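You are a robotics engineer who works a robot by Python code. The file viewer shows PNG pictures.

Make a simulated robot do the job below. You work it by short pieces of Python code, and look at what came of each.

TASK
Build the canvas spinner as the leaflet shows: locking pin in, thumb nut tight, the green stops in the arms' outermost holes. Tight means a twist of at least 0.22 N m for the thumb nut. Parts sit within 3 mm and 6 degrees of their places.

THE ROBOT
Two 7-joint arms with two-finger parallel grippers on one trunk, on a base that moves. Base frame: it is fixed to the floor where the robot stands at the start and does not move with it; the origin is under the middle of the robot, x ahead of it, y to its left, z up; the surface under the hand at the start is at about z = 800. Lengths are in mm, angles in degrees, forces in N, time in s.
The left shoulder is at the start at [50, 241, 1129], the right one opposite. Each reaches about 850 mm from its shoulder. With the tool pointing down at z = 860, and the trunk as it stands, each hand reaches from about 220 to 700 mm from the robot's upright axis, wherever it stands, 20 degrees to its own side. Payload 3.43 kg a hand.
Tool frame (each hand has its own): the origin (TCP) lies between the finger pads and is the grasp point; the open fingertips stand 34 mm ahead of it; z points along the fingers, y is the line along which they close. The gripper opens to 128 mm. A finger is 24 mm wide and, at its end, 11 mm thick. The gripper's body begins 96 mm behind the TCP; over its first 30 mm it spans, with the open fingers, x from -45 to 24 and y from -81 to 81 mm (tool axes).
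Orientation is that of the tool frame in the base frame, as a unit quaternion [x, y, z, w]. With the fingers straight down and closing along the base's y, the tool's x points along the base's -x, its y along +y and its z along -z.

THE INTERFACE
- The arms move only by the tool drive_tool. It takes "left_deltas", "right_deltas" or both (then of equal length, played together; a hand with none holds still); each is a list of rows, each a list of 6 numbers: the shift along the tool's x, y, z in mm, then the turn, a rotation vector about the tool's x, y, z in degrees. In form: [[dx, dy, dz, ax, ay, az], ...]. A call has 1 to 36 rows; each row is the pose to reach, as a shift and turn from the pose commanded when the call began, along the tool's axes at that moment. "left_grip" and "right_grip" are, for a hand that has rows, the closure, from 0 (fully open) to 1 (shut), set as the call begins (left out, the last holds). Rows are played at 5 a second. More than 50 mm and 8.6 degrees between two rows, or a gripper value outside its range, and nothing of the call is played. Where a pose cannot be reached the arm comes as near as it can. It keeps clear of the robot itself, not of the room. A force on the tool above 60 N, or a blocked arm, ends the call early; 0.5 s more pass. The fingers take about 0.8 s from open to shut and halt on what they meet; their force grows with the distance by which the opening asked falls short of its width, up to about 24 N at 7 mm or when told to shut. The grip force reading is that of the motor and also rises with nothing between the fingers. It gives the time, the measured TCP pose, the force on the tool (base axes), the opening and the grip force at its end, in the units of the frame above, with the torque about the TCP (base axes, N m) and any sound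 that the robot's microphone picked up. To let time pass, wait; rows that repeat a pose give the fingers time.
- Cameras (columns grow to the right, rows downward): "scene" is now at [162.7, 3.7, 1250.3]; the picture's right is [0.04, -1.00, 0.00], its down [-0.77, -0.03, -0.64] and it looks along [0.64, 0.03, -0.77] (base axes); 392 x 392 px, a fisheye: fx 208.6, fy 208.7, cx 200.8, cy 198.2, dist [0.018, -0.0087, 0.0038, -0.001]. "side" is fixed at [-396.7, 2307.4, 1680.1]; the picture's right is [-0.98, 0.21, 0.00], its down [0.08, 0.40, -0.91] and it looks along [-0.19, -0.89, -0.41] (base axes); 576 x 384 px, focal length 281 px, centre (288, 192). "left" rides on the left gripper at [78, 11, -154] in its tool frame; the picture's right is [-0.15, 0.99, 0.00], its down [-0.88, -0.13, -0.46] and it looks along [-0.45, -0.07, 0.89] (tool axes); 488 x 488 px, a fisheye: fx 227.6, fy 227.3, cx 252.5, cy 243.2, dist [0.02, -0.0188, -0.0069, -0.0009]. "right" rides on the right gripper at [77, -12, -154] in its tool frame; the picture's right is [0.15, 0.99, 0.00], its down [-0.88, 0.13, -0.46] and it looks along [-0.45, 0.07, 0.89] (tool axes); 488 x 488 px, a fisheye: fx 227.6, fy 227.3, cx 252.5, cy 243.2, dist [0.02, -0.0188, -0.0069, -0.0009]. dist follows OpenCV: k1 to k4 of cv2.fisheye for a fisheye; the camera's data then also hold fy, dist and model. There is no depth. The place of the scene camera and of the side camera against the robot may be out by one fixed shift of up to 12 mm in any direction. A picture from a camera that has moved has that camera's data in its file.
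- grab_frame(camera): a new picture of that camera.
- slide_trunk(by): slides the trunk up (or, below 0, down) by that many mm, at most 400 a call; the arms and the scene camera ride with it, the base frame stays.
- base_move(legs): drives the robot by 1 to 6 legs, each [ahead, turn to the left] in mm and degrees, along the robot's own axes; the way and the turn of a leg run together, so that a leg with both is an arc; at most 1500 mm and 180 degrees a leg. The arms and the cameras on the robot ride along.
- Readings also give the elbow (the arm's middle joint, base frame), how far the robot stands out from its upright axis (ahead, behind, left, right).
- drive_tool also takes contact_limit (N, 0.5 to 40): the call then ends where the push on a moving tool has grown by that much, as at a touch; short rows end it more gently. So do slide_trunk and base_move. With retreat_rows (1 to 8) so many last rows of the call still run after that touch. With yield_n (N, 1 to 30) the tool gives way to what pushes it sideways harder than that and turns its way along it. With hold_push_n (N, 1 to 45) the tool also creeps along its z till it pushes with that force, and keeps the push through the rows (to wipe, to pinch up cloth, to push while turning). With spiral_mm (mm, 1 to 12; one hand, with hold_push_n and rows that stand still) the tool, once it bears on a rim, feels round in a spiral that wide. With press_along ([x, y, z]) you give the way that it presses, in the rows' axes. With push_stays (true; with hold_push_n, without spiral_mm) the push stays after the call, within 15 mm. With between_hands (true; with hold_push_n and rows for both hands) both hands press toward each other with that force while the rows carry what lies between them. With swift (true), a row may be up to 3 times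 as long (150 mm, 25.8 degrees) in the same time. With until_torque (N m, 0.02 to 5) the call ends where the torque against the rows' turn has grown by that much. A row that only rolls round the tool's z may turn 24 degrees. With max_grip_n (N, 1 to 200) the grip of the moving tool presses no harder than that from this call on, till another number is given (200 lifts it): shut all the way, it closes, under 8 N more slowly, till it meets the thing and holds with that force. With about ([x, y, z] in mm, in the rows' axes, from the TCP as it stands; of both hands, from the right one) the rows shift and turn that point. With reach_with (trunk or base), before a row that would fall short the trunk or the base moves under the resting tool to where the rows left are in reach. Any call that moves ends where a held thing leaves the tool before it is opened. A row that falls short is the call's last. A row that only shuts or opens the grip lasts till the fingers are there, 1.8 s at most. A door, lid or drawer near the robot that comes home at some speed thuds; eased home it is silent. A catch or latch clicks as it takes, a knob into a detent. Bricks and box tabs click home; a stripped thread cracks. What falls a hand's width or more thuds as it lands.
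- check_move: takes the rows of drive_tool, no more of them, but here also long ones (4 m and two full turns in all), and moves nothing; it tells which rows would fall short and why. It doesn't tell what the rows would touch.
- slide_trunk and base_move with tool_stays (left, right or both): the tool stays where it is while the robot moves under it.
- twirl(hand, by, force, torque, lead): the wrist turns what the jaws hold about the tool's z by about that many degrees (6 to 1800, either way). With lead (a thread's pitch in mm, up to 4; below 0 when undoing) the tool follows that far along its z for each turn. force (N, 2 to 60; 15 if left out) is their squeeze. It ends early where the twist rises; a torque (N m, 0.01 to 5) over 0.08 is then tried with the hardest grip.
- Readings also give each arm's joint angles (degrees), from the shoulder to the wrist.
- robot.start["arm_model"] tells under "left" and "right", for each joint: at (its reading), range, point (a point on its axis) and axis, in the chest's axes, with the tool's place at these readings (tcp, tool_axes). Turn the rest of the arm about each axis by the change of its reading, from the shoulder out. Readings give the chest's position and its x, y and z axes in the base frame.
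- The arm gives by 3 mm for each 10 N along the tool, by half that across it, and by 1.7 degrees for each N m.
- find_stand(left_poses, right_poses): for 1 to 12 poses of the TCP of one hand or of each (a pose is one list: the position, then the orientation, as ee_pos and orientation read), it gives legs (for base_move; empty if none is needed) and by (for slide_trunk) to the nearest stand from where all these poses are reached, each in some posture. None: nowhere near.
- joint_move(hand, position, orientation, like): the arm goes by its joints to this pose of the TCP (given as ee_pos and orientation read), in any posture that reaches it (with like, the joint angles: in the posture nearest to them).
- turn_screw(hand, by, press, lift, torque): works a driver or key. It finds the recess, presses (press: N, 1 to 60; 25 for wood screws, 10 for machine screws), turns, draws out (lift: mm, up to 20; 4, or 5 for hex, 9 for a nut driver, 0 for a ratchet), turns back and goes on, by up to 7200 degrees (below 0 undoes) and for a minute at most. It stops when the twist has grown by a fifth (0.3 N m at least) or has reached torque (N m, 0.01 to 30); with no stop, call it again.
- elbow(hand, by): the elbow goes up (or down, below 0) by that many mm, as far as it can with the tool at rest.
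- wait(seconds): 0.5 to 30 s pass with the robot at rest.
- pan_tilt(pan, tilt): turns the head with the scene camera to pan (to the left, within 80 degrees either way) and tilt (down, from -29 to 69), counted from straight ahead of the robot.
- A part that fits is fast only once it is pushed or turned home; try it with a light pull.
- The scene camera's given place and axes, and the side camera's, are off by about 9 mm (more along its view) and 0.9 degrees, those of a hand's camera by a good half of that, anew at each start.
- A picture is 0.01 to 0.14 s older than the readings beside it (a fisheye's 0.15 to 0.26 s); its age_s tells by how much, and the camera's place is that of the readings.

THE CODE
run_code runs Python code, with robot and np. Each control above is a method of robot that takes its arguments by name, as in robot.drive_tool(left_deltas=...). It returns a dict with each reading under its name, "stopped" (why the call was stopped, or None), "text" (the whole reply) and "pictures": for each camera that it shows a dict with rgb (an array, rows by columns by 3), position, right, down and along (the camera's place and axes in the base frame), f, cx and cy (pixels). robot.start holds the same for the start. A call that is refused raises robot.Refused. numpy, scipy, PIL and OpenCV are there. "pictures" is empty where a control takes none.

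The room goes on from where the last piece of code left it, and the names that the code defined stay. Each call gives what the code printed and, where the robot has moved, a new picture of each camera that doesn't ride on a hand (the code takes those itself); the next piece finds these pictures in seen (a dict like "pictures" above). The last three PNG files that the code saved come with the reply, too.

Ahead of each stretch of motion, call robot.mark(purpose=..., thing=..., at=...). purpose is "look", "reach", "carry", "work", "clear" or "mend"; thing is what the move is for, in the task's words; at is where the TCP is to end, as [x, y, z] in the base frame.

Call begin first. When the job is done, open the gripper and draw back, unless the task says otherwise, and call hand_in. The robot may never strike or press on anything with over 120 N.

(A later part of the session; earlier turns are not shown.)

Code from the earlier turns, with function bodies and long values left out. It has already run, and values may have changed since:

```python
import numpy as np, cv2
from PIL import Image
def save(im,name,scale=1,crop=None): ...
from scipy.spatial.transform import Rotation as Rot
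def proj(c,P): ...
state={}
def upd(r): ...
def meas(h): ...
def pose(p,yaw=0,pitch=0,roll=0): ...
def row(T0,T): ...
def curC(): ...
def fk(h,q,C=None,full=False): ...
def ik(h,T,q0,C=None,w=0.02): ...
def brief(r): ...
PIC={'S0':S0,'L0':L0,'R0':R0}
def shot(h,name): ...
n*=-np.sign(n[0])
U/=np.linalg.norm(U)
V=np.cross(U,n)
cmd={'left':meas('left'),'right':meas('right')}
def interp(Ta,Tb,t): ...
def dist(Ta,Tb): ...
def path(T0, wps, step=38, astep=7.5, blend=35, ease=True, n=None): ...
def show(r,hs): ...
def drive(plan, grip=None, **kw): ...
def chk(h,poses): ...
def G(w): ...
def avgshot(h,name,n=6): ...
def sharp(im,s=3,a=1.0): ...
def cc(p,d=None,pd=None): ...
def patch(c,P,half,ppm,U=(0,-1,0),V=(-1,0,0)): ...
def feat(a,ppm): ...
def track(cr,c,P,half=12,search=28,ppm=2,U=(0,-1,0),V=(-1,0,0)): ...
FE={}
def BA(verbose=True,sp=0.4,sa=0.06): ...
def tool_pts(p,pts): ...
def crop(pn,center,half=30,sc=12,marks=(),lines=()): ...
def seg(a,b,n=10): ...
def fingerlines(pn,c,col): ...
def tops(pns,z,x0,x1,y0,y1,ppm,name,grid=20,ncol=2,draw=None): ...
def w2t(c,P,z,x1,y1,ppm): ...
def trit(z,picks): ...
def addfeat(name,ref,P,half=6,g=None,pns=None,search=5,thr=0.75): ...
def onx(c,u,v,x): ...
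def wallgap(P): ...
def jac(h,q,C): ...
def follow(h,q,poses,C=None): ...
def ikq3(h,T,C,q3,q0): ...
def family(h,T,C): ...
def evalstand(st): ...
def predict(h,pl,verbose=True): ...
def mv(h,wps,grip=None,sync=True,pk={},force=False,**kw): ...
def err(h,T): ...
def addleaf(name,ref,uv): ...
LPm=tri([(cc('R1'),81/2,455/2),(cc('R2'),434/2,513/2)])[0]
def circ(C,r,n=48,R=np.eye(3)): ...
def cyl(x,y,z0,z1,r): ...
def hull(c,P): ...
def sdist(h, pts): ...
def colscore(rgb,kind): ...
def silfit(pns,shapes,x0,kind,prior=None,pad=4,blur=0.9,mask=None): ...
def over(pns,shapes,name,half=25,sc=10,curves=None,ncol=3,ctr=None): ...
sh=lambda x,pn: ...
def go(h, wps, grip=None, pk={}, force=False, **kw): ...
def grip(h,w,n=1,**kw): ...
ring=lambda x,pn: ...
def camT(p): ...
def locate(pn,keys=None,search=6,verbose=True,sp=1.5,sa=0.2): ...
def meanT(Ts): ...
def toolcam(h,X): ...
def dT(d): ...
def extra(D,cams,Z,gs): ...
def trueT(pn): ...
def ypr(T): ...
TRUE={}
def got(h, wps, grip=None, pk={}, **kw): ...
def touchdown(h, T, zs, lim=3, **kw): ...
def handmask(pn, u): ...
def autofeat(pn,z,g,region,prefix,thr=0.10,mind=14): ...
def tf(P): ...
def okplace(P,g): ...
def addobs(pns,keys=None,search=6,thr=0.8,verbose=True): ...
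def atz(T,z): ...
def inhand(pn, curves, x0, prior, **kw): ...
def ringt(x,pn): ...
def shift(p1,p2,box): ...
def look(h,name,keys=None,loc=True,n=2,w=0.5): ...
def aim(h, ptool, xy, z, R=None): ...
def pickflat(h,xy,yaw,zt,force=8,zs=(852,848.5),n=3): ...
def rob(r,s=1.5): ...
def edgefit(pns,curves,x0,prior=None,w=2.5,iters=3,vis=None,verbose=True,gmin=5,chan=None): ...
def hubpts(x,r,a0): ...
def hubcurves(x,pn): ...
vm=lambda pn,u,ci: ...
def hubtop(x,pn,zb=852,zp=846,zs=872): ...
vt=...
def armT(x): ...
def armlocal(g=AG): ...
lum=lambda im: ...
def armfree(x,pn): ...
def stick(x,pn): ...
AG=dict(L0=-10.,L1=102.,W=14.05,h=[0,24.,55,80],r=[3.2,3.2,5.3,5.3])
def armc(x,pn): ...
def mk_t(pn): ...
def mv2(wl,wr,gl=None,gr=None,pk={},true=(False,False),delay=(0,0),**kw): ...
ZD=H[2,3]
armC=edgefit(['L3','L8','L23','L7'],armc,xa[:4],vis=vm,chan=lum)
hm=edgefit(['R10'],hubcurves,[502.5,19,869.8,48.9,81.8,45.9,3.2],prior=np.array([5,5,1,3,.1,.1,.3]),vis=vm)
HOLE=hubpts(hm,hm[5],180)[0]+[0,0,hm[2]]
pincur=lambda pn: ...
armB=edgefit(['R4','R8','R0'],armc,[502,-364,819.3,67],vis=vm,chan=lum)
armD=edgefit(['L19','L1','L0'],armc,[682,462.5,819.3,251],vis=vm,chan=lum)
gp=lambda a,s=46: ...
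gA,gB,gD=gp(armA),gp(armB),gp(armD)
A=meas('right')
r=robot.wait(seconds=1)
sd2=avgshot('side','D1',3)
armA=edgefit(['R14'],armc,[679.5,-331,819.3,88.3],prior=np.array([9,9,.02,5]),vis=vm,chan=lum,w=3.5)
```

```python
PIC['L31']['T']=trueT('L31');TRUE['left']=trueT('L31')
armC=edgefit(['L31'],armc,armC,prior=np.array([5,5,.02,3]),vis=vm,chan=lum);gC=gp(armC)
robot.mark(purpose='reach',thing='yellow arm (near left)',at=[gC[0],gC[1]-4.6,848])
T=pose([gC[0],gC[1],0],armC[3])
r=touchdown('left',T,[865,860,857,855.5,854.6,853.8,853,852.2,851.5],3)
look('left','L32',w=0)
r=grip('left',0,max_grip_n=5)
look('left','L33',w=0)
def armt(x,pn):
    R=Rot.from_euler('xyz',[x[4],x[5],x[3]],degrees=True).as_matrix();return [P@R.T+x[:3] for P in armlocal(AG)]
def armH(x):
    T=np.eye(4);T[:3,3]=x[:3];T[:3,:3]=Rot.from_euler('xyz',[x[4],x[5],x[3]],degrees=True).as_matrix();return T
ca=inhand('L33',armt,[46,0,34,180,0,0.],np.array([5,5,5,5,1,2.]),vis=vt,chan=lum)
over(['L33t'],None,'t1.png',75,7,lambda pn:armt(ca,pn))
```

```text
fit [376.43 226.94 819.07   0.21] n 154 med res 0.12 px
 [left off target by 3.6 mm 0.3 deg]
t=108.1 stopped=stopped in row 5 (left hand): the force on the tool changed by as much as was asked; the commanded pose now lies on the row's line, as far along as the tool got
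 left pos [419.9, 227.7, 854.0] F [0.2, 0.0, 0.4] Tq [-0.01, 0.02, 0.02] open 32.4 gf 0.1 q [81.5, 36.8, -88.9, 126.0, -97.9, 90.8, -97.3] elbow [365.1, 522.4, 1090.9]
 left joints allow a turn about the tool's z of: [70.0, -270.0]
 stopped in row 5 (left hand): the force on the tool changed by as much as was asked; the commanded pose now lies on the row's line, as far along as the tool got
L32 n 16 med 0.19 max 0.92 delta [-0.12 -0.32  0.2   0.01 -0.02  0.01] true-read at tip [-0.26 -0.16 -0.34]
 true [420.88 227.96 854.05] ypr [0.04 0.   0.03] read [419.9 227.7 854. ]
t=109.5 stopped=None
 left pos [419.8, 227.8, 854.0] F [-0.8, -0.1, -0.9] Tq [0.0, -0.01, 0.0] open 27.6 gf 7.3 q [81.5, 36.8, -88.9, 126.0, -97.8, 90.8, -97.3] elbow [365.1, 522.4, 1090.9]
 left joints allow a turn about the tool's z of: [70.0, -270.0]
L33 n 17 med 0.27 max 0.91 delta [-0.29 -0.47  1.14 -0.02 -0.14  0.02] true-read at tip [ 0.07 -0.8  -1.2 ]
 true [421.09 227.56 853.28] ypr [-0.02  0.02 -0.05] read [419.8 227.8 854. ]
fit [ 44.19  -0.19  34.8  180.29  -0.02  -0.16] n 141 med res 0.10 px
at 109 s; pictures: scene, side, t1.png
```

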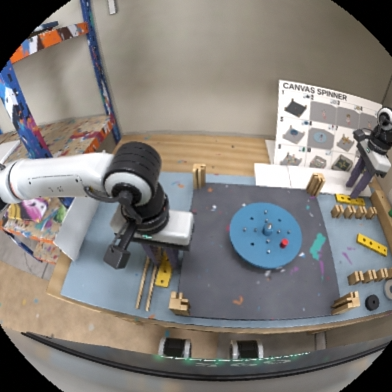

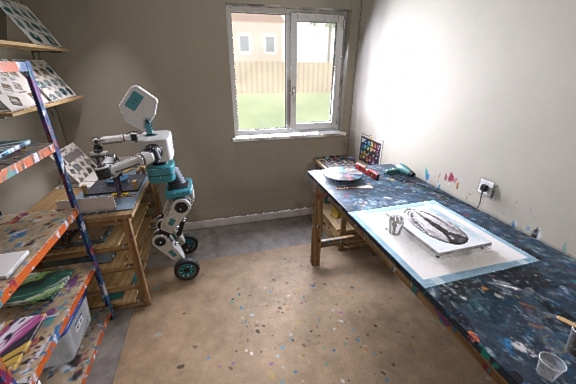

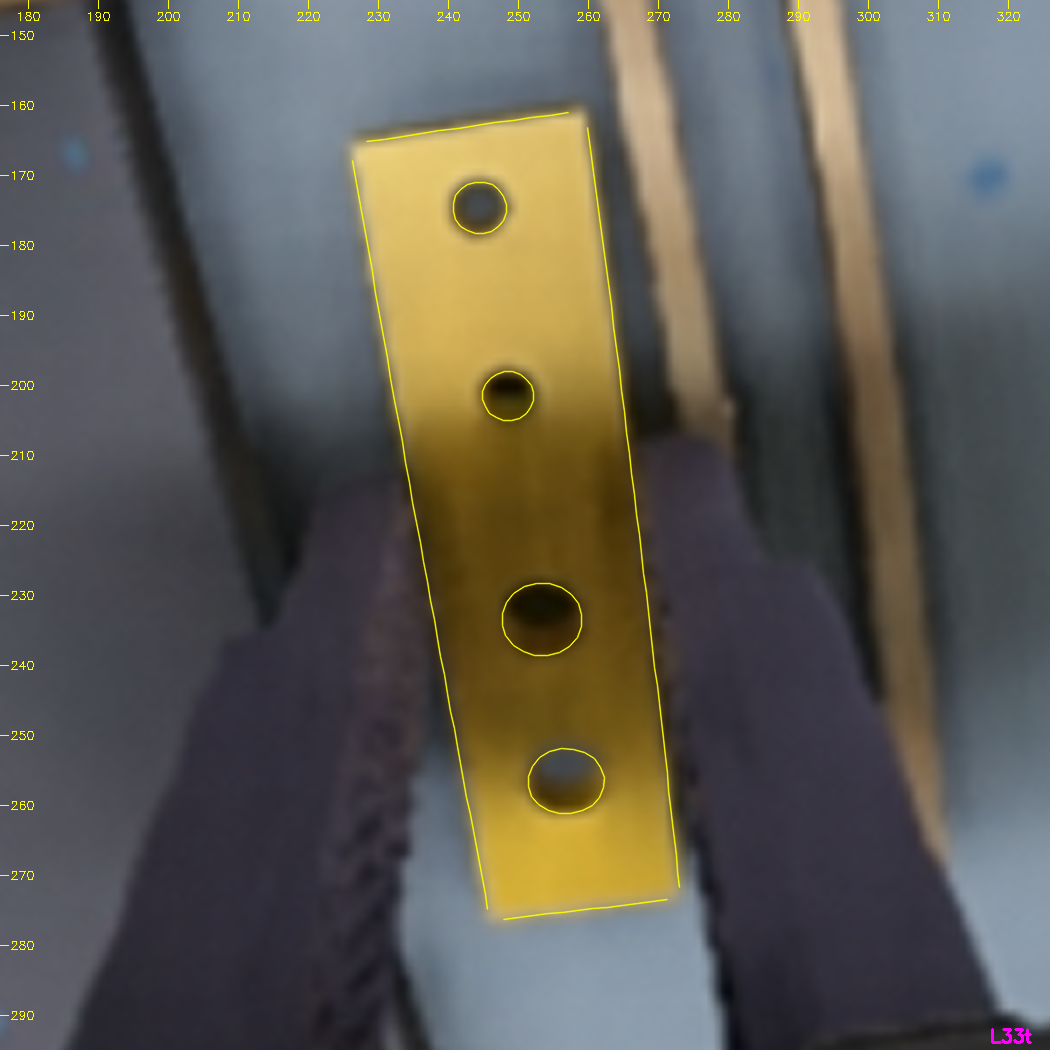

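```python
cmd['left']=TRUE['left'].copy();z=TRUE['left'][2,3]
T=pose([421.4,222.4,z],3.6)
drive({'left':[interp(cmd['left'],T,0.4),interp(cmd['left'],T,0.85),T]})
r=drive({'left':[T,atz(T,z-1.5),atz(T,z-3),atz(T,z-4.5),atz(T,z-6)]},max_grip_n=1.5,contact_limit=14)
r=grip('left',0,max_grip_n=16)
look('left','L34',w=0)
ca=inhand('L34',armt,ca-[0,0,5,0,0,0],np.array([5,5,5,5,1,2.]),vis=vt,chan=lum,w=3.5)
over(['L34t'],None,'t1.png',75,7,lambda pn:armt(ca,pn))
```

```text
t=110.5 stopped=None
 left pos [420.5, 223.4, 853.0] F [-0.1, 0.7, -0.6] Tq [0.01, -0.01, 0.03] open 28.0 gf 5.2 q [81.3, 35.7, -88.8, 125.6, -98.0, 91.1, -93.0] elbow [364.5, 518.3, 1085.1]
 left joints allow a turn about the tool's z of: [80.0, -270.0]
t=111.8 stopped=None
 left pos [421.1, 222.1, 850.3] F [-0.7, 0.2, 2.7] Tq [-0.02, 0.04, 0.0] open 28.2 gf 2.8 q [80.8, 35.7, -89.2, 125.5, -98.7, 90.8, -93.1] elbow [369.6, 518.5, 1085.0]
 left joints allow a turn about the tool's z of: [80.0, -270.0]
t=112.6 stopped=None
 left pos [420.6, 222.0, 850.2] F [-0.7, 0.5, 3.3] Tq [0.02, -0.09, -0.01] open 27.7 gf 13.8 q [80.8, 35.7, -89.2, 125.6, -98.9, 90.8, -92.9] elbow [369.6, 518.5, 1085.0]
 left joints allow a turn about the tool's z of: [80.0, -270.0]
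L34 n 14 med 0.33 max 4.13 delta [ 0.28  0.78 -0.5  -0.   -0.05 -0.02] true-read at tip [0.49 0.04 0.8 ]
 true [420.31 222.93 850.38] ypr [3.68 0.19 0.22] read [420.6 222.  850.2]
fit [ 44.36  -0.36  29.85 180.08  -0.    -0.32] n 143 med res 0.11 px
at 113 s; pictures: scene, side, t1.png
```

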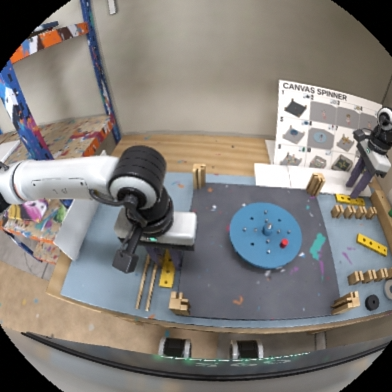

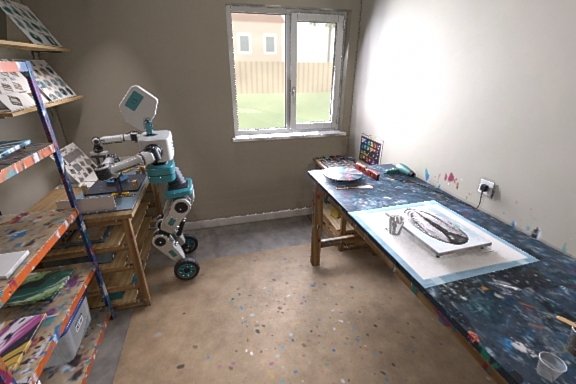

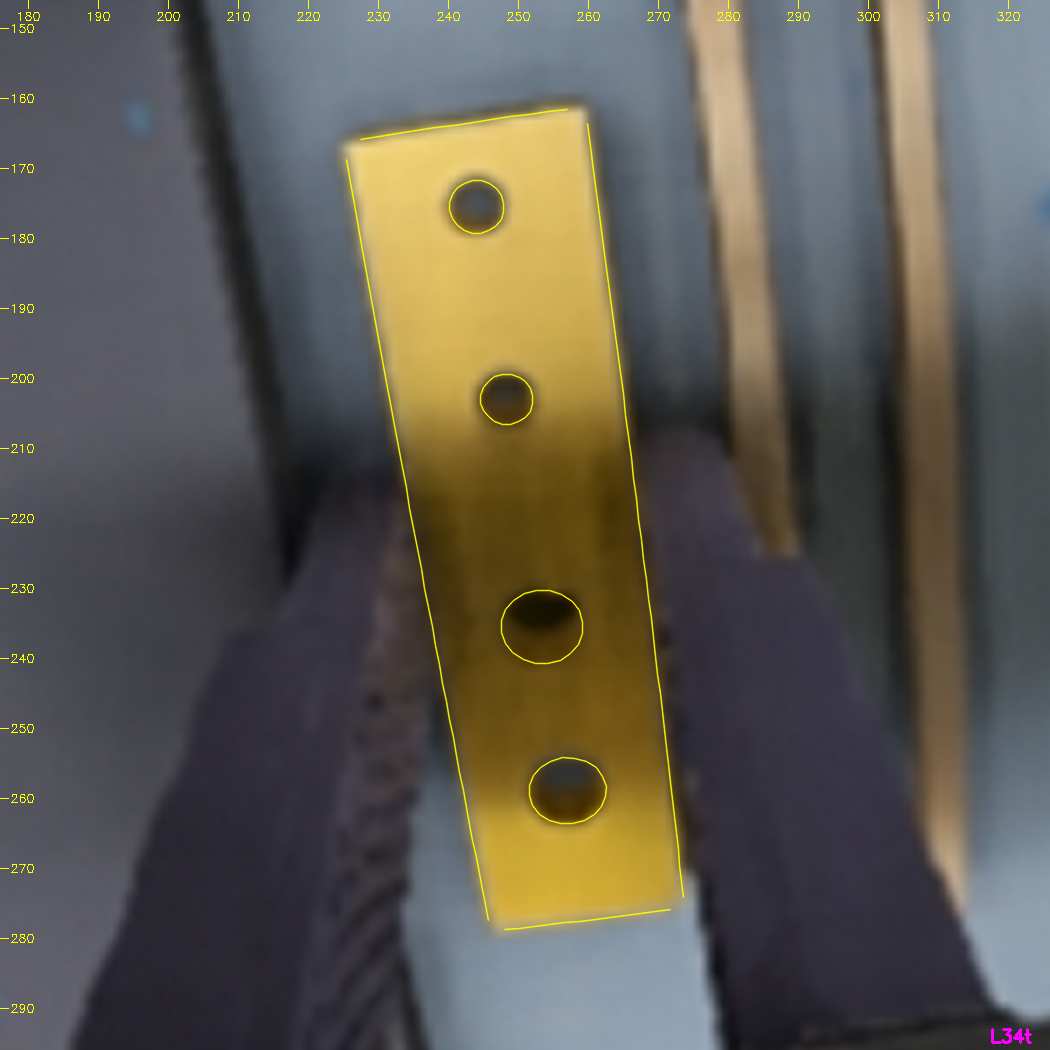

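```python
for k in FE:
    if k[0] in 'ah': FE[k]['dead']=True
def armtarget(ah,hub,phi,ztop):
    # tool pose that puts the arm (pose ah in the tool frame) on the pins at angle phi, its top at ztop
    W=np.eye(4);W[:3,:3]=Rot.from_euler('z',phi,degrees=True).as_matrix()@np.diag([1,-1,-1.])
    W[:3,3]=[hub[0]+26*np.cos(np.radians(phi)),hub[1]+26*np.sin(np.radians(phi)),ztop]
    return W@np.linalg.inv(armH(ah))
def hubfull(x,pn): return [circ(x[:3],81.8,96)]+[circ(P+[0,0,x[2]],3.1,16) for P in hubpts(x,45.9,0)]
hub=hm[:4].copy()
Tg=armtarget(ca,hub,hub[3]-45,ZD+10+11.5);print(Tg[:3,3],ypr(Tg))
robot.mark(purpose='carry',thing='yellow arm (near left)',at=[Tg[0,3],Tg[1,3],910])
A=TRUE['left'].copy();A[2,3]=935
B=Tg.copy();B[:3,3]+=[4,50,20]
r=got('left',[A,B,Tg],pk=dict(blend=25,step=34))
look('left','L35');save(PIC['L35'],'l.png',2)
def notarm(pn,ah):
    # mask of pixels not covered by the held arm
    p=PIC[pn];B=np.array([[x,y,z] for x in(-12,104) for y in(-16,16) for z in(0,10)],float);Hh=armH(ah)
    hl=hull(cc(pn),tool_pts(p,B@Hh[:3,:3].T+Hh[:3,3]));return lambda u:sdist(hl,u)<-1
def fithub(pn,ah=None,excl=None):
    na=notarm(pn,ah) if ah is not None else (lambda u:np.ones(len(u),bool))
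    def vis(pn_,u,ci):
        ok=handmask(pn_,u)&na(u)
        if ci==3: ok[:]=False     # the hole under the locking pin
        if ci==0:
            a=np.linspace(0,360,len(u))
            for k in placed: ok&=np.abs((a-k+180)%360-180)>17
        return ok
    return edgefit([pn],hubfull,hub,prior=np.array([3,3,.5,2]),vis=vis)
placed=[]
ca2=inhand('L35',armt,ca,np.array([5,5,5,5,1,2.]),vis=vt,chan=lum)
h2=fithub('L35',ca2)
def pinsc(x): return [circ(P+[0,0,x[2]+8.5],2.6,16) for r_ in(26,50) for P in hubpts(x,r_,45)]
def armw(pn,ah):
    return [tool_pts(PIC[pn],P) for P in armt(ah,pn)]
over(['L35'],None,'t1.png',70,8,lambda pn:hubfull(h2,pn)+pinsc(h2)+armw(pn,ca2),ctr=[530,20,880])
Tt=armtarget(ca2,h2,h2[3]-45,ZD+21.5);print('need',Tt[:3,3]-TRUE['left'][:3,3],ypr(Tt)-ypr(TRUE['left']))
```

```text
[572.59  24.14 921.41] [3.84 0.32 0.  ]
 pred left end q [  91.   -9.  -85.   64.  -91.   94. -109.] elbow [ 435.  291. 1134.] min margin 14 max err 0.2 min wall gap 840 rows 12
t=115.4 stopped=None
 left pos [573.0, 23.9, 918.0] F [-0.3, 0.3, -0.5] Tq [0.01, -0.02, -0.01] open 27.7 gf 13.4 q [90.5, -9.4, -85.2, 63.3, -91.8, 94.4, -110.1] elbow [434.5, 289.7, 1132.3]
 left joints allow a turn about the tool's z of: [60.0, -280.0]
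 wait: F [-0.2, 0.3, -0.5] Tq [0.03, -0.03, 0.02] open 27.7 gf 13.5 []
L35 n 35 med 0.12 max 0.40 delta [-0.23 -0.72 -1.01  0.09 -0.1   0.02] true-read at tip [-1.46 -0.46  0.44]
 true [573.89  23.63 918.28] ypr [ 3.66  0.09 -0.08] read [573.   24.1 918. ]
fit [ 44.4   -0.33  29.65 180.04  -0.21  -0.33] n 132 med res 0.09 px
fit [502.65  19.23 869.8   47.49] n 135 med res 0.08 px
need [-1.08 -1.1   2.93] [-1.13  0.24  0.29]
at 116 s; pictures: scene, side, l.png, t1.png
```

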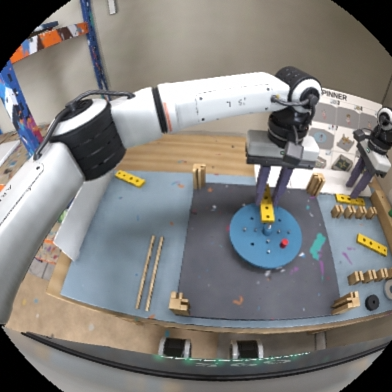

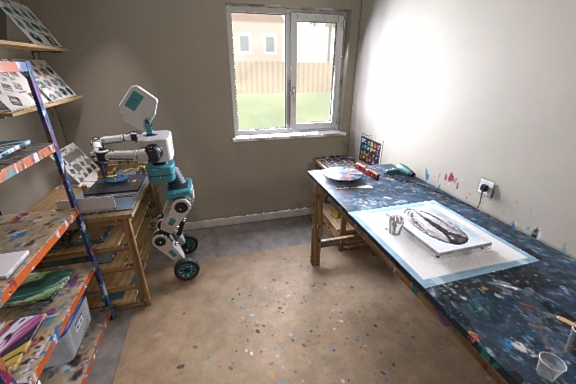

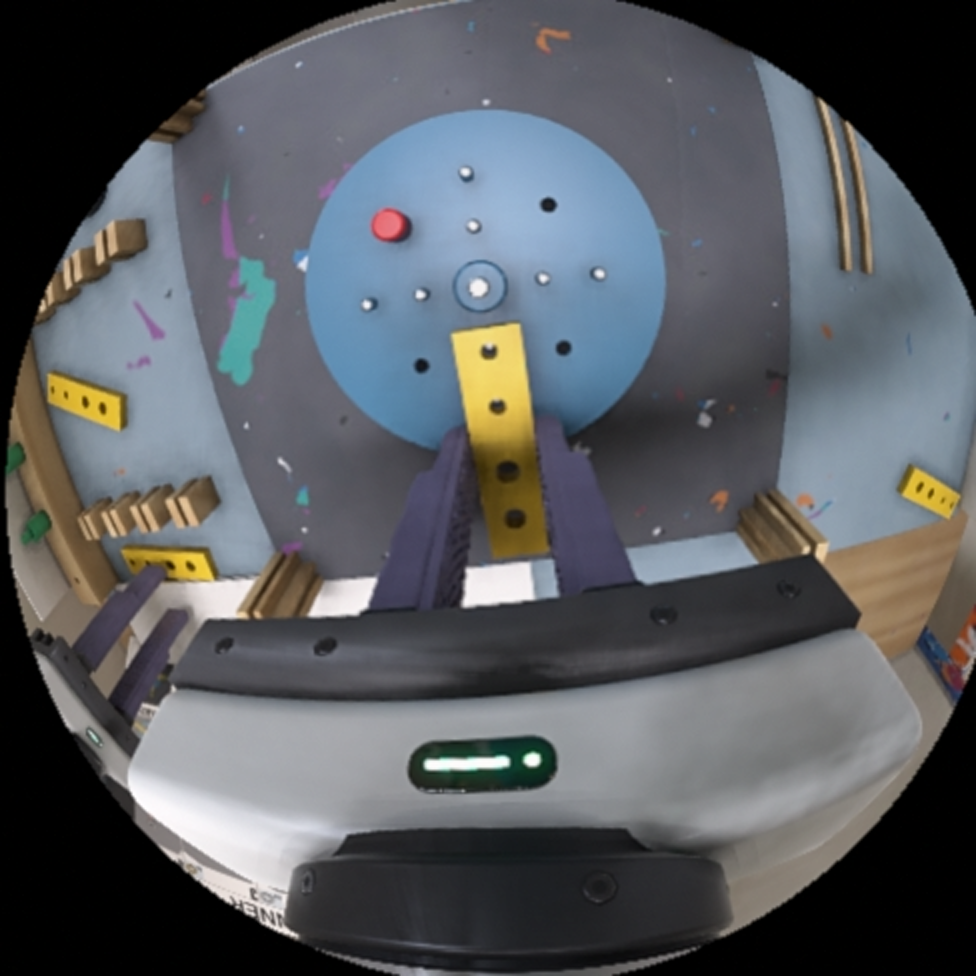

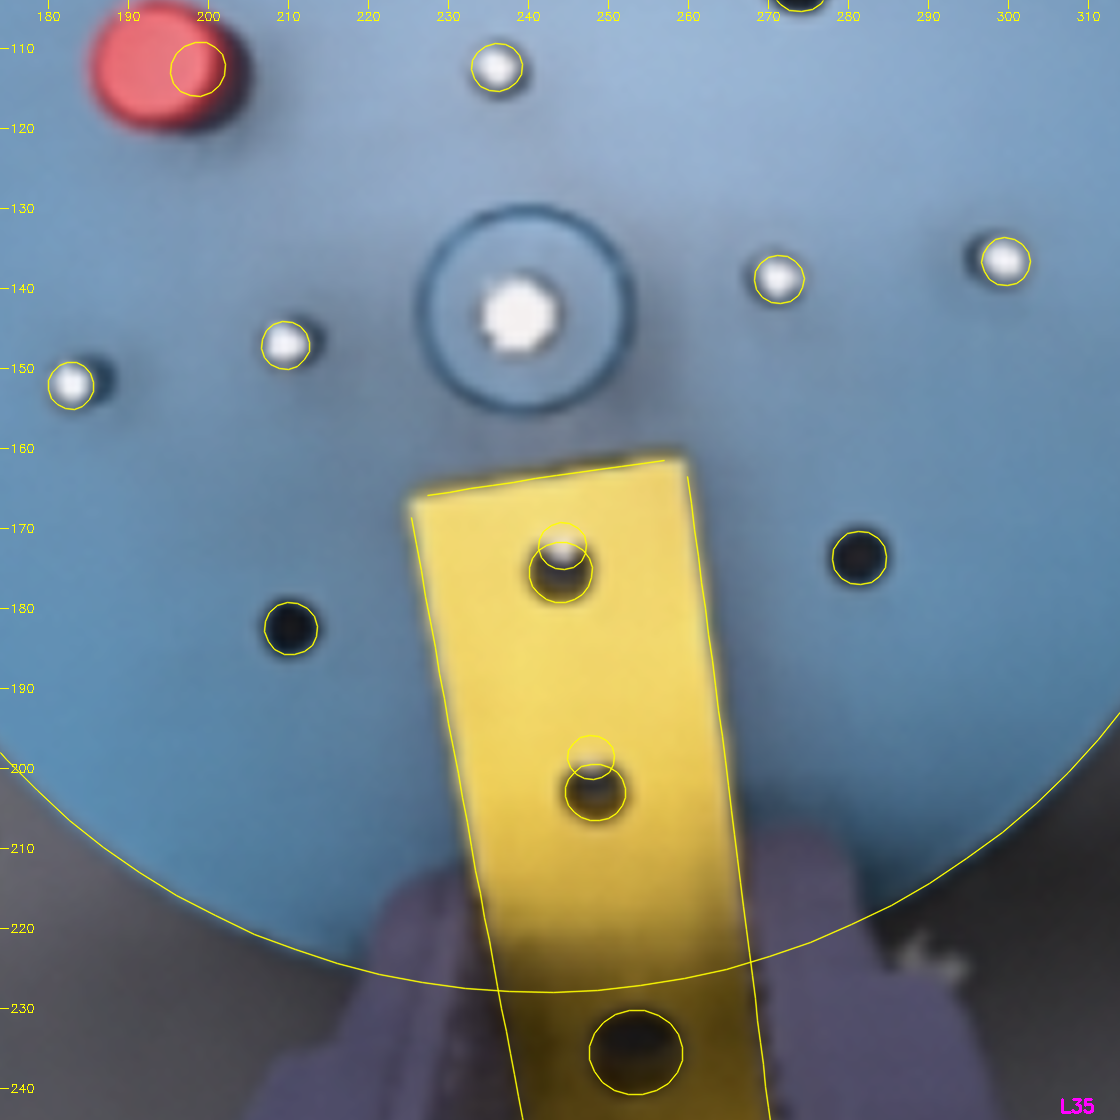

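```python
def seat(h,Tt,zend,z0=None,lim=8):
    z0=TRUE[h][2,3] if z0 is None else z0
    zs=[z0,z0-0.6]+list(np.arange(z0-1.8,zend+2.5,-1.7))+[zend+1.5,zend+.5,zend-.5,zend-1.3]
    return touchdown(h,Tt,zs,lim)
Tt=armtarget(ca2,h2,h2[3]-45,ZD+10)
r=seat('left',Tt,Tt[2,3],TRUE['left'][2,3]+0.4)
look('left','L36')
ca3=inhand('L36',armt,ca2,np.array([5,5,5,5,1,2.]),vis=vt,chan=lum);h3=fithub('L36',ca3)
W=PIC['L36']['T']@armH(ca3);print('arm top',W[:3,3],(W@[80,0,0,1])[:3],'dir',np.degrees(np.arctan2(W[1,0],W[0,0])))
over(['L36'],None,'t1.png',50,9,lambda pn:armw(pn,ca3)[:4],ctr=[535,20,880])
```

```text
t=118.0 stopped=None
 left pos [571.9, 22.6, 909.1] F [0.1, 0.0, 0.4] Tq [0.04, -0.01, 0.02] open 27.7 gf 12.5 q [89.7, -9.4, -85.8, 63.6, -92.2, 93.6, -110.9] elbow [432.8, 286.4, 1127.4]
 left joints allow a turn about the tool's z of: [60.0, -280.0]
 wait: F [0.0, 0.3, -0.7] Tq [-0.01, -0.03, -0.01] open 27.7 gf 13.3 []
L36 n 33 med 0.12 max 0.38 delta [ 0.47 -0.02 -0.69  0.06 -0.   -0.  ] true-read at tip [-0.49  0.51  0.53]
 true [572.85  22.45 909.6 ] ypr [ 2.65  0.08 -0.1 ] read [571.9  22.6 909.1]
fit [ 44.33  -0.36  29.56 180.02  -0.1   -0.47] n 147 med res 0.12 px
fit [502.62  19.25 869.73  47.43] n 134 med res 0.10 px
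arm top [528.63  19.99 879.99] [608.55  23.66 879.43] dir 2.6299039690011266
at 118 s; pictures: scene, side, t1.png
```

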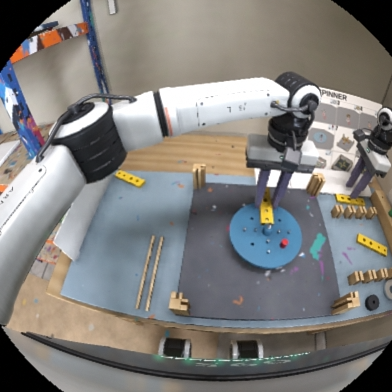

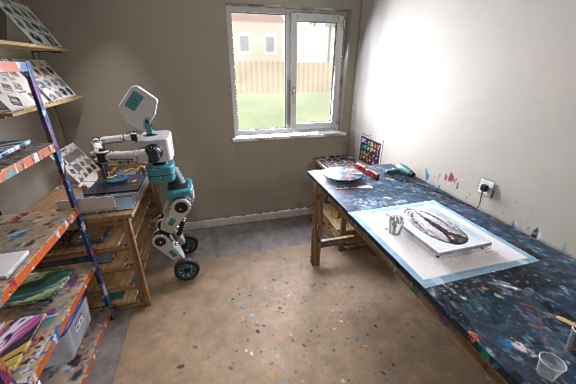

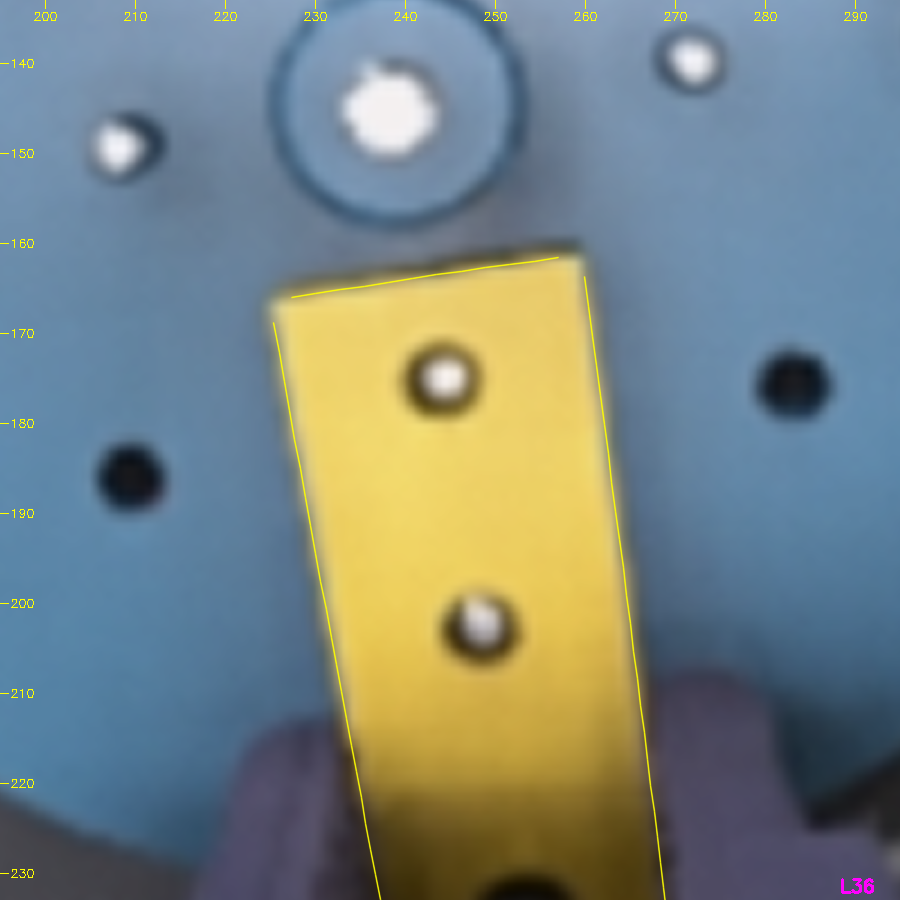

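```python
robot.mark(purpose='clear',thing='yellow arm (near left)',at=[573,23,955])
r=grip('left',36);hub=h3.copy();placed=[2.5]
def pantop(x,pn):
    # x: cx,cy,ztop,angle ; both long edges of the top face
    d=np.array([np.cos(np.radians(x[3])),np.sin(np.radians(x[3])),0]);nn=np.array([-d[1],d[0],0]);O=np.array(x[:3])
    s_=np.sign((cc(pn)['position']-O)@nn)
    return [seg(O-150*d-s_*1.5*nn,O+150*d-s_*1.5*nn,60)]
PL=edgefit(['L0','L1','L2','L23','L28','L19'],pantop,[530,479,909.6,3.5],prior=np.array([.01,9,1,3]),vis=vm,w=3)
PR=edgefit(['R0','R2','R4','R8','R14'],pantop,[532,-442,909.6,3.5],prior=np.array([.01,9,1,3]),vis=vm,w=3)
def panbox(x):
    d=np.array([np.cos(np.radians(x[3])),np.sin(np.radians(x[3])),0]);O=np.array(x[:3]);Z=np.array([0,0,100.])
    return [np.vstack([seg(O-160*d,O+160*d,30),seg(O+160*d,O+160*d-Z),seg(O+160*d-Z,O-160*d-Z,30),seg(O-160*d-Z,O-160*d)])]
over(['L2','L1'],None,'t1.png',110,3,lambda pn:panbox(PL))
over(['R4','R8'],None,'t2.png',120,3,lambda pn:panbox(PR))
```

```text
t=119.2 stopped=None
 left pos [571.9, 22.6, 909.1] F [0.4, 0.2, -0.4] Tq [-0.01, 0.01, -0.01] open 35.6 gf 0.0 q [89.7, -9.4, -85.8, 63.6, -92.2, 93.6, -110.9] elbow [432.8, 286.4, 1127.4]
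 left joints allow a turn about the tool's z of: [60.0, -280.0]
fit [530.   481.55 910.23   4.1 ] n 139 med res 0.08 px
fit [ 532.   -442.83  909.22    3.47] n 119 med res 0.09 px
at 119 s; pictures: scene, side, t1.png, t2.png
```

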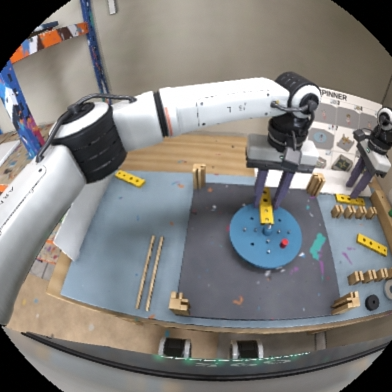

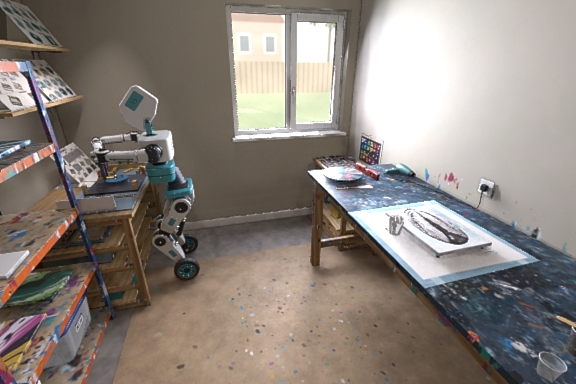

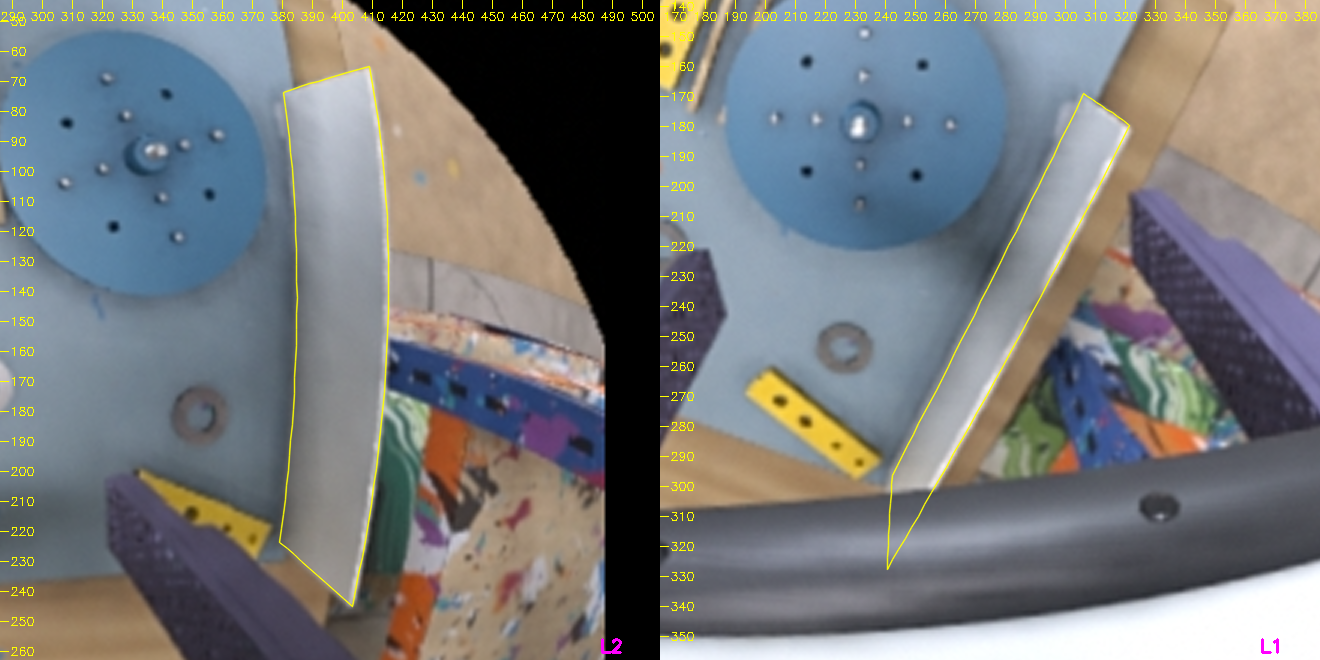

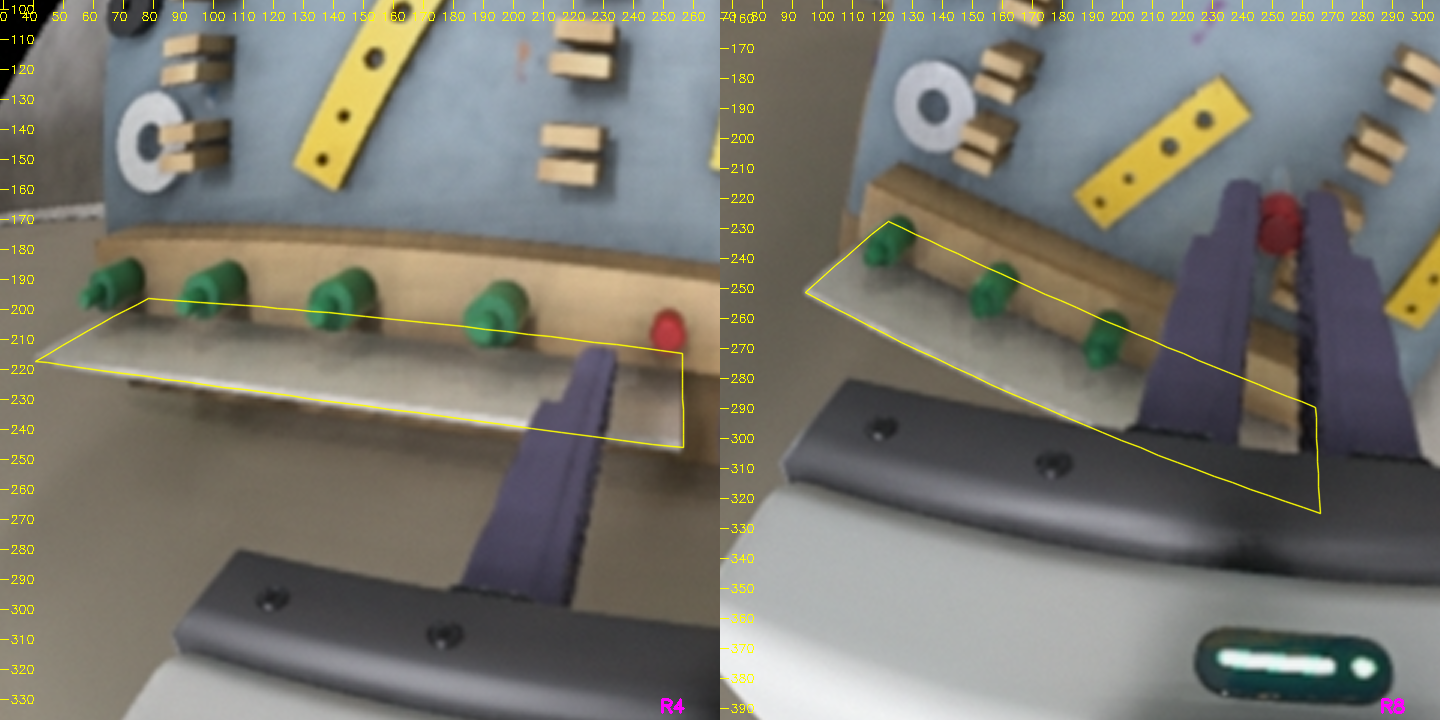

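```python
TH=3.6
def tw(a,b): 
    t=np.radians(TH);return np.array([502.3+a*np.cos(t)-b*np.sin(t),18.6+a*np.sin(t)+b*np.cos(t)])
def box(cxy,ang,lx,ly,z0,z1):
    T=np.eye(4);T[:3,:3]=Rot.from_euler('z',ang,degrees=True).as_matrix();T[:3,3]=[cxy[0],cxy[1],(z0+z1)/2];return (T,np.array([lx,ly,z1-z0])/2)
OB={'panelL':box(PL,PL[3],320,3,809,910),'panelR':box(PR,PR[3],320,3,809,910),'plate':box(tw(0,0),TH,360,360,809,827.5),
    'rack':box([540,-415.5],TH,340,41,809,849.6),'hub':box(tw(0,0),TH,150,150,845,870),'stud':box(tw(0,0),TH,22,22,870,903),'lockpin':box(HOLE,TH,14,14,870,889),
    'wall':box([500,-544.5-50],3.5,3000,100,0,2500)}
for i,(a,b) in enumerate([(1,1),(1,-1),(-1,1),(-1,-1)]): OB['post%+d%+d'%(a,b)]=box(tw(a*165,b*165),TH,31,31,827,893)
for i,y in enumerate([-210,-255,-300,-345]):
    OB['forkF%d'%i]=box([618+2.8*i,y-0.5],TH,24,24,809,848);OB['forkN%d'%i]=box([417+2.8*i,y-12.5],TH,24,24,809,848)
for i in range(4): OB['stop%d'%i]=box([611-69.9*i,-411.3-4.3*i],TH,20,20,849,892)
Tl_=np.eye(4);Tl_[:3,:3]=np.c_[U,V,np.cross(U,V)];Tl_[:3,3]=LPm+U*(-45)+V*60-n*3
OB['leaflet']=(Tl_,np.array([215,155,3.]))
def boxpts(x0,x1,y0,y1,z0,z1,d=6):
    g=np.meshgrid(*[np.linspace(a,b,max(2,int(abs(b-a)/d)+1)) for a,b in((x0,x1),(y0,y1),(z0,z1))],indexing='ij')
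    P=np.stack(g,-1);mk=np.ones(P.shape[:3],bool);mk[1:-1,1:-1,1:-1]=False;return P[mk]
def handpts(w):
    P=[]
    for s_ in(-1,1):
        P+=[boxpts(-12,12,w/2,w/2+11,18,36)*[1,s_,1],boxpts(-12,12,w/2,w/2+13,0,18)*[1,s_,1],boxpts(-12.5,12.5,w/2,w/2+18,-96,0)*[1,s_,1]]
    hw=max(68,w/2+18)
    P+=[boxpts(-45,24,-hw,hw,-150,-96,12),boxpts(24,105,-35,35,-190,-135,12),boxpts(-50,50,-50,50,-285,-150,20)]
    return np.vstack(P)
def clear(pl,T0,w,held=None,skip=(),top_=4):
    P=handpts(w) if held is None else np.vstack([handpts(w),held]);best={}
    Ts=[];prev=T0
    for T in pl:
        k=max(1,int(max(dist(prev,T)[0]/6,dist(prev,T)[1]/2.5)));Ts+=[interp(prev,T,t) for t in np.linspace(0,1,k+1)[1:]];prev=T
    for i,T in enumerate(Ts):
        W=P@T[:3,:3].T+T[:3,3]
        for k,(B,hs) in OB.items():
            if k in skip: continue
            q=np.abs((W-B[:3,3])@B[:3,:3])-hs;d=(np.linalg.norm(np.maximum(q,0),axis=1)+np.minimum(q.max(1),0)).min()
            if k not in best or d<best[k][0]: best[k]=(d,i/len(Ts))
    o=sorted(best.items(),key=lambda a:a[1][0])[:top_];print(' clearance:',', '.join('%s %.0f@%.2f'%(k,d,t) for k,(d,t) in o));return o[0][1][0]
def mv(h,wps,grip=None,sync=True,pk={},force=False,held=None,skip=(),minc=2.5,dry=False,**kw):
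    if sync: cmd[h]=meas(h)
    pl=path(cmd[h],wps,**pk);ok=predict(h,pl)
    c=clear(pl,cmd[h],max(state[h+'_opening'],grip or 0),held,skip)
    t=robot.check_move(**{h+'_deltas':[[float(x) for x in row(cmd[h],T)] for T in pl]})['text']
    if dry or (('every row' not in t or not ok or c<minc) and not force): print('NOT MOVED:',t);return None
    return drive({h:pl},None if grip is None else {h:G(grip)},**kw)
def go(h,wps,grip=None,pk={},**kw): return mv(h,wps,grip,True,pk,**kw)
armD=edgefit(['L19','L1','L0','L2'],armc,[683.5,463,819.3,251],prior=np.array([9,9,.05,5]),vis=vm,chan=lum);gD=gp(armD)
robot.mark(purpose='reach',thing='yellow arm (far left)',at=[gD[0],gD[1],849])
A=meas('left');A[2,3]=950
r=go('left',[A,pose([610,290,950],50),pose([gD[0]-4,gD[1]-12,905],armD[3]-180),pose([gD[0],gD[1],868],armD[3]-180)],pk=dict(blend=25),skip=('hub',))
if r:
    look('left','L37');armD2=edgefit(['L37'],armc,armD,prior=np.array([9,9,.05,5]),vis=vm,chan=lum)
    over(['L37'],None,'t1.png',80,6,lambda pn:armc(armD2,pn)+panbox(PL),ctr=gD)
```

```text
fit [683.37 463.73 819.2  251.06] n 470 med res 0.18 px
 pred left end q [ 85.  32. -85.  59. -95.  90. -89.] elbow [ 379.  502. 1105.] min margin 14 max err 0.2 min wall gap 837 rows 14
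 clearance: post+1+1 24@0.49, panelL 44@0.99, stud 47@0.00, plate 52@0.00
t=122.4 stopped=None
 left pos [667.6, 420.6, 869.2] F [-0.3, 0.2, -0.5] Tq [0.01, 0.01, 0.0] open 35.6 gf 0.0 q [85.2, 32.7, -84.6, 59.5, -95.0, 90.0, -88.8] elbow [379.8, 505.9, 1107.0]
 left joints allow a turn about the tool's z of: [80.0, -260.0]
 wait: F [-0.2, -1.1, 0.4] Tq [-0.02, 0.03, 0.03] open 35.6 gf 0.1 []
L37 no features
 true [668.09 420.88 870.46] ypr [71.01  0.16 -0.32] read [667.5 420.7 869.3]
fit [684.33 464.75 819.23 250.61] n 192 med res 0.10 px
at 123 s; pictures: scene, side, t1.png
```

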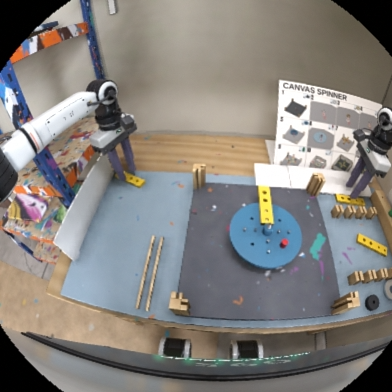

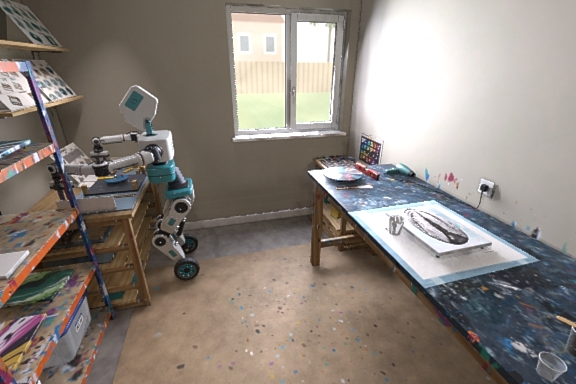

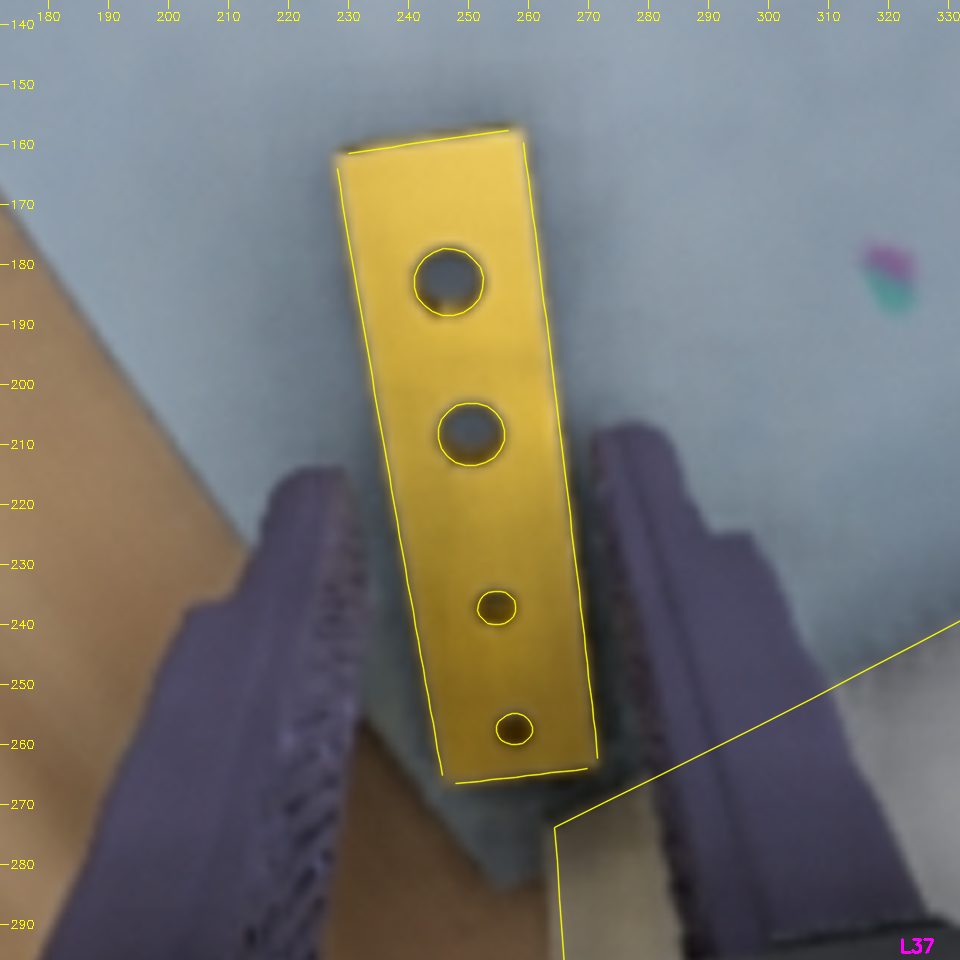

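```python
def armpts(ah):
    Hh=armH(ah);return boxpts(-10,102,-14,14,0,10)@Hh[:3,:3].T+Hh[:3,3]
g=gp(armD2,42)
r=got('left',[pose([g[0],g[1],860],armD2[3]-180),pose([g[0],g[1],849],armD2[3]-180)],pk=dict(step=8))
r=grip('left',0,max_grip_n=16)
look('left','L38',w=0,loc=False)
da=inhand('L38',armt,[-42,0,29.8,0,0,0.],np.array([5,5,5,5,1,2.]),vis=vt,chan=lum,w=3.5)
Tg=armtarget(da,hub,hub[3]-135,ZD+10+13);print(Tg[:3,3],ypr(Tg))
robot.mark(purpose='carry',thing='yellow arm (far left)',at=[Tg[0,3],Tg[1,3],910])
A=meas('left');A[:3,3]+=[-5,-15,50]
B=Tg.copy();B[:3,3]+=[3,-3,42]
r=go('left',[A,pose([590,250,960],80),B,Tg],pk=dict(blend=16,step=36),held=armpts(da),skip=('hub',))
if r:
    look('left','L39');save(PIC['L39'],'l.png',2)
    da2=inhand('L39',armt,da,np.array([5,5,5,5,1,2.]),vis=vt,chan=lum)
    h2=fithub('L39',da2)
    over(['L39'],None,'t1.png',70,8,lambda pn:hubfull(h2,pn)+pinsc(h2)+armw(pn,da2),ctr=[503,-20,880])
    Tt=armtarget(da2,h2,h2[3]-135,ZD+10);print('need',Tt[:3,3]-TRUE['left'][:3,3],ypr(Tt)-ypr(TRUE['left']))
```

```text
pred left end q [ 83.  32. -85.  57. -95.  88. -91.] elbow [ 380.  501. 1097.] min margin 25 max err 0.1 min wall gap 1052 rows 4
 clearance: panelL 35@0.75, post+1+1 139@0.75, plate 188@0.75, hub 262@0.75
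t=124.0 stopped=None
 left pos [670.6, 425.4, 847.9] F [-0.8, -0.1, 0.0] Tq [0.02, -0.02, 0.02] open 35.6 gf 0.1 q [83.3, 31.6, -85.1, 56.3, -95.4, 88.2, -91.3] elbow [382.6, 497.6, 1095.2]
 left joints allow a turn about the tool's z of: [80.0, -260.0]
t=125.0 stopped=None
 left pos [670.5, 425.6, 847.8] F [0.4, 0.1, 0.2] Tq [-0.01, 0.02, 0.0] open 27.6 gf 14.0 q [83.3, 31.6, -85.1, 56.3, -95.4, 88.2, -91.3] elbow [382.3, 502.3, 1098.5]
 left joints allow a turn about the tool's z of: [80.0, -260.0]
 true [671.48 426.1  848.18] ypr [70.61 -0.11  0.21] read [670.5 425.6 847.8]
fit [-41.26  -0.34  28.82  -0.02   0.69  -0.43] n 149 med res 0.10 px
[505.46 -47.73 921.94] [92.41 -0.43  0.69]
 pred left end q [ 91. -18. -85.  66. -90.  94. -10.] elbow [ 426.  242. 1135.] min margin 5 max err 0.3 min wall gap 790 rows 18
 clearance: stud 4@0.99, lockpin 11@0.99, panelL 14@0.00, post+1+1 38@0.31
NOT MOVED: left hand would fall short: row 16, 17, 18 (row 16: the arm would meet the robot's body; short by 6.0 mm and 0.0 degrees; no clear posture reaches the last pose from here; it does with the tool turned by [1.0, -15.0, 0.0] degrees about the base axes; with reach_with the robot looks for a place from which the rows are in reach)
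at 125 s; pictures: scene, side
```

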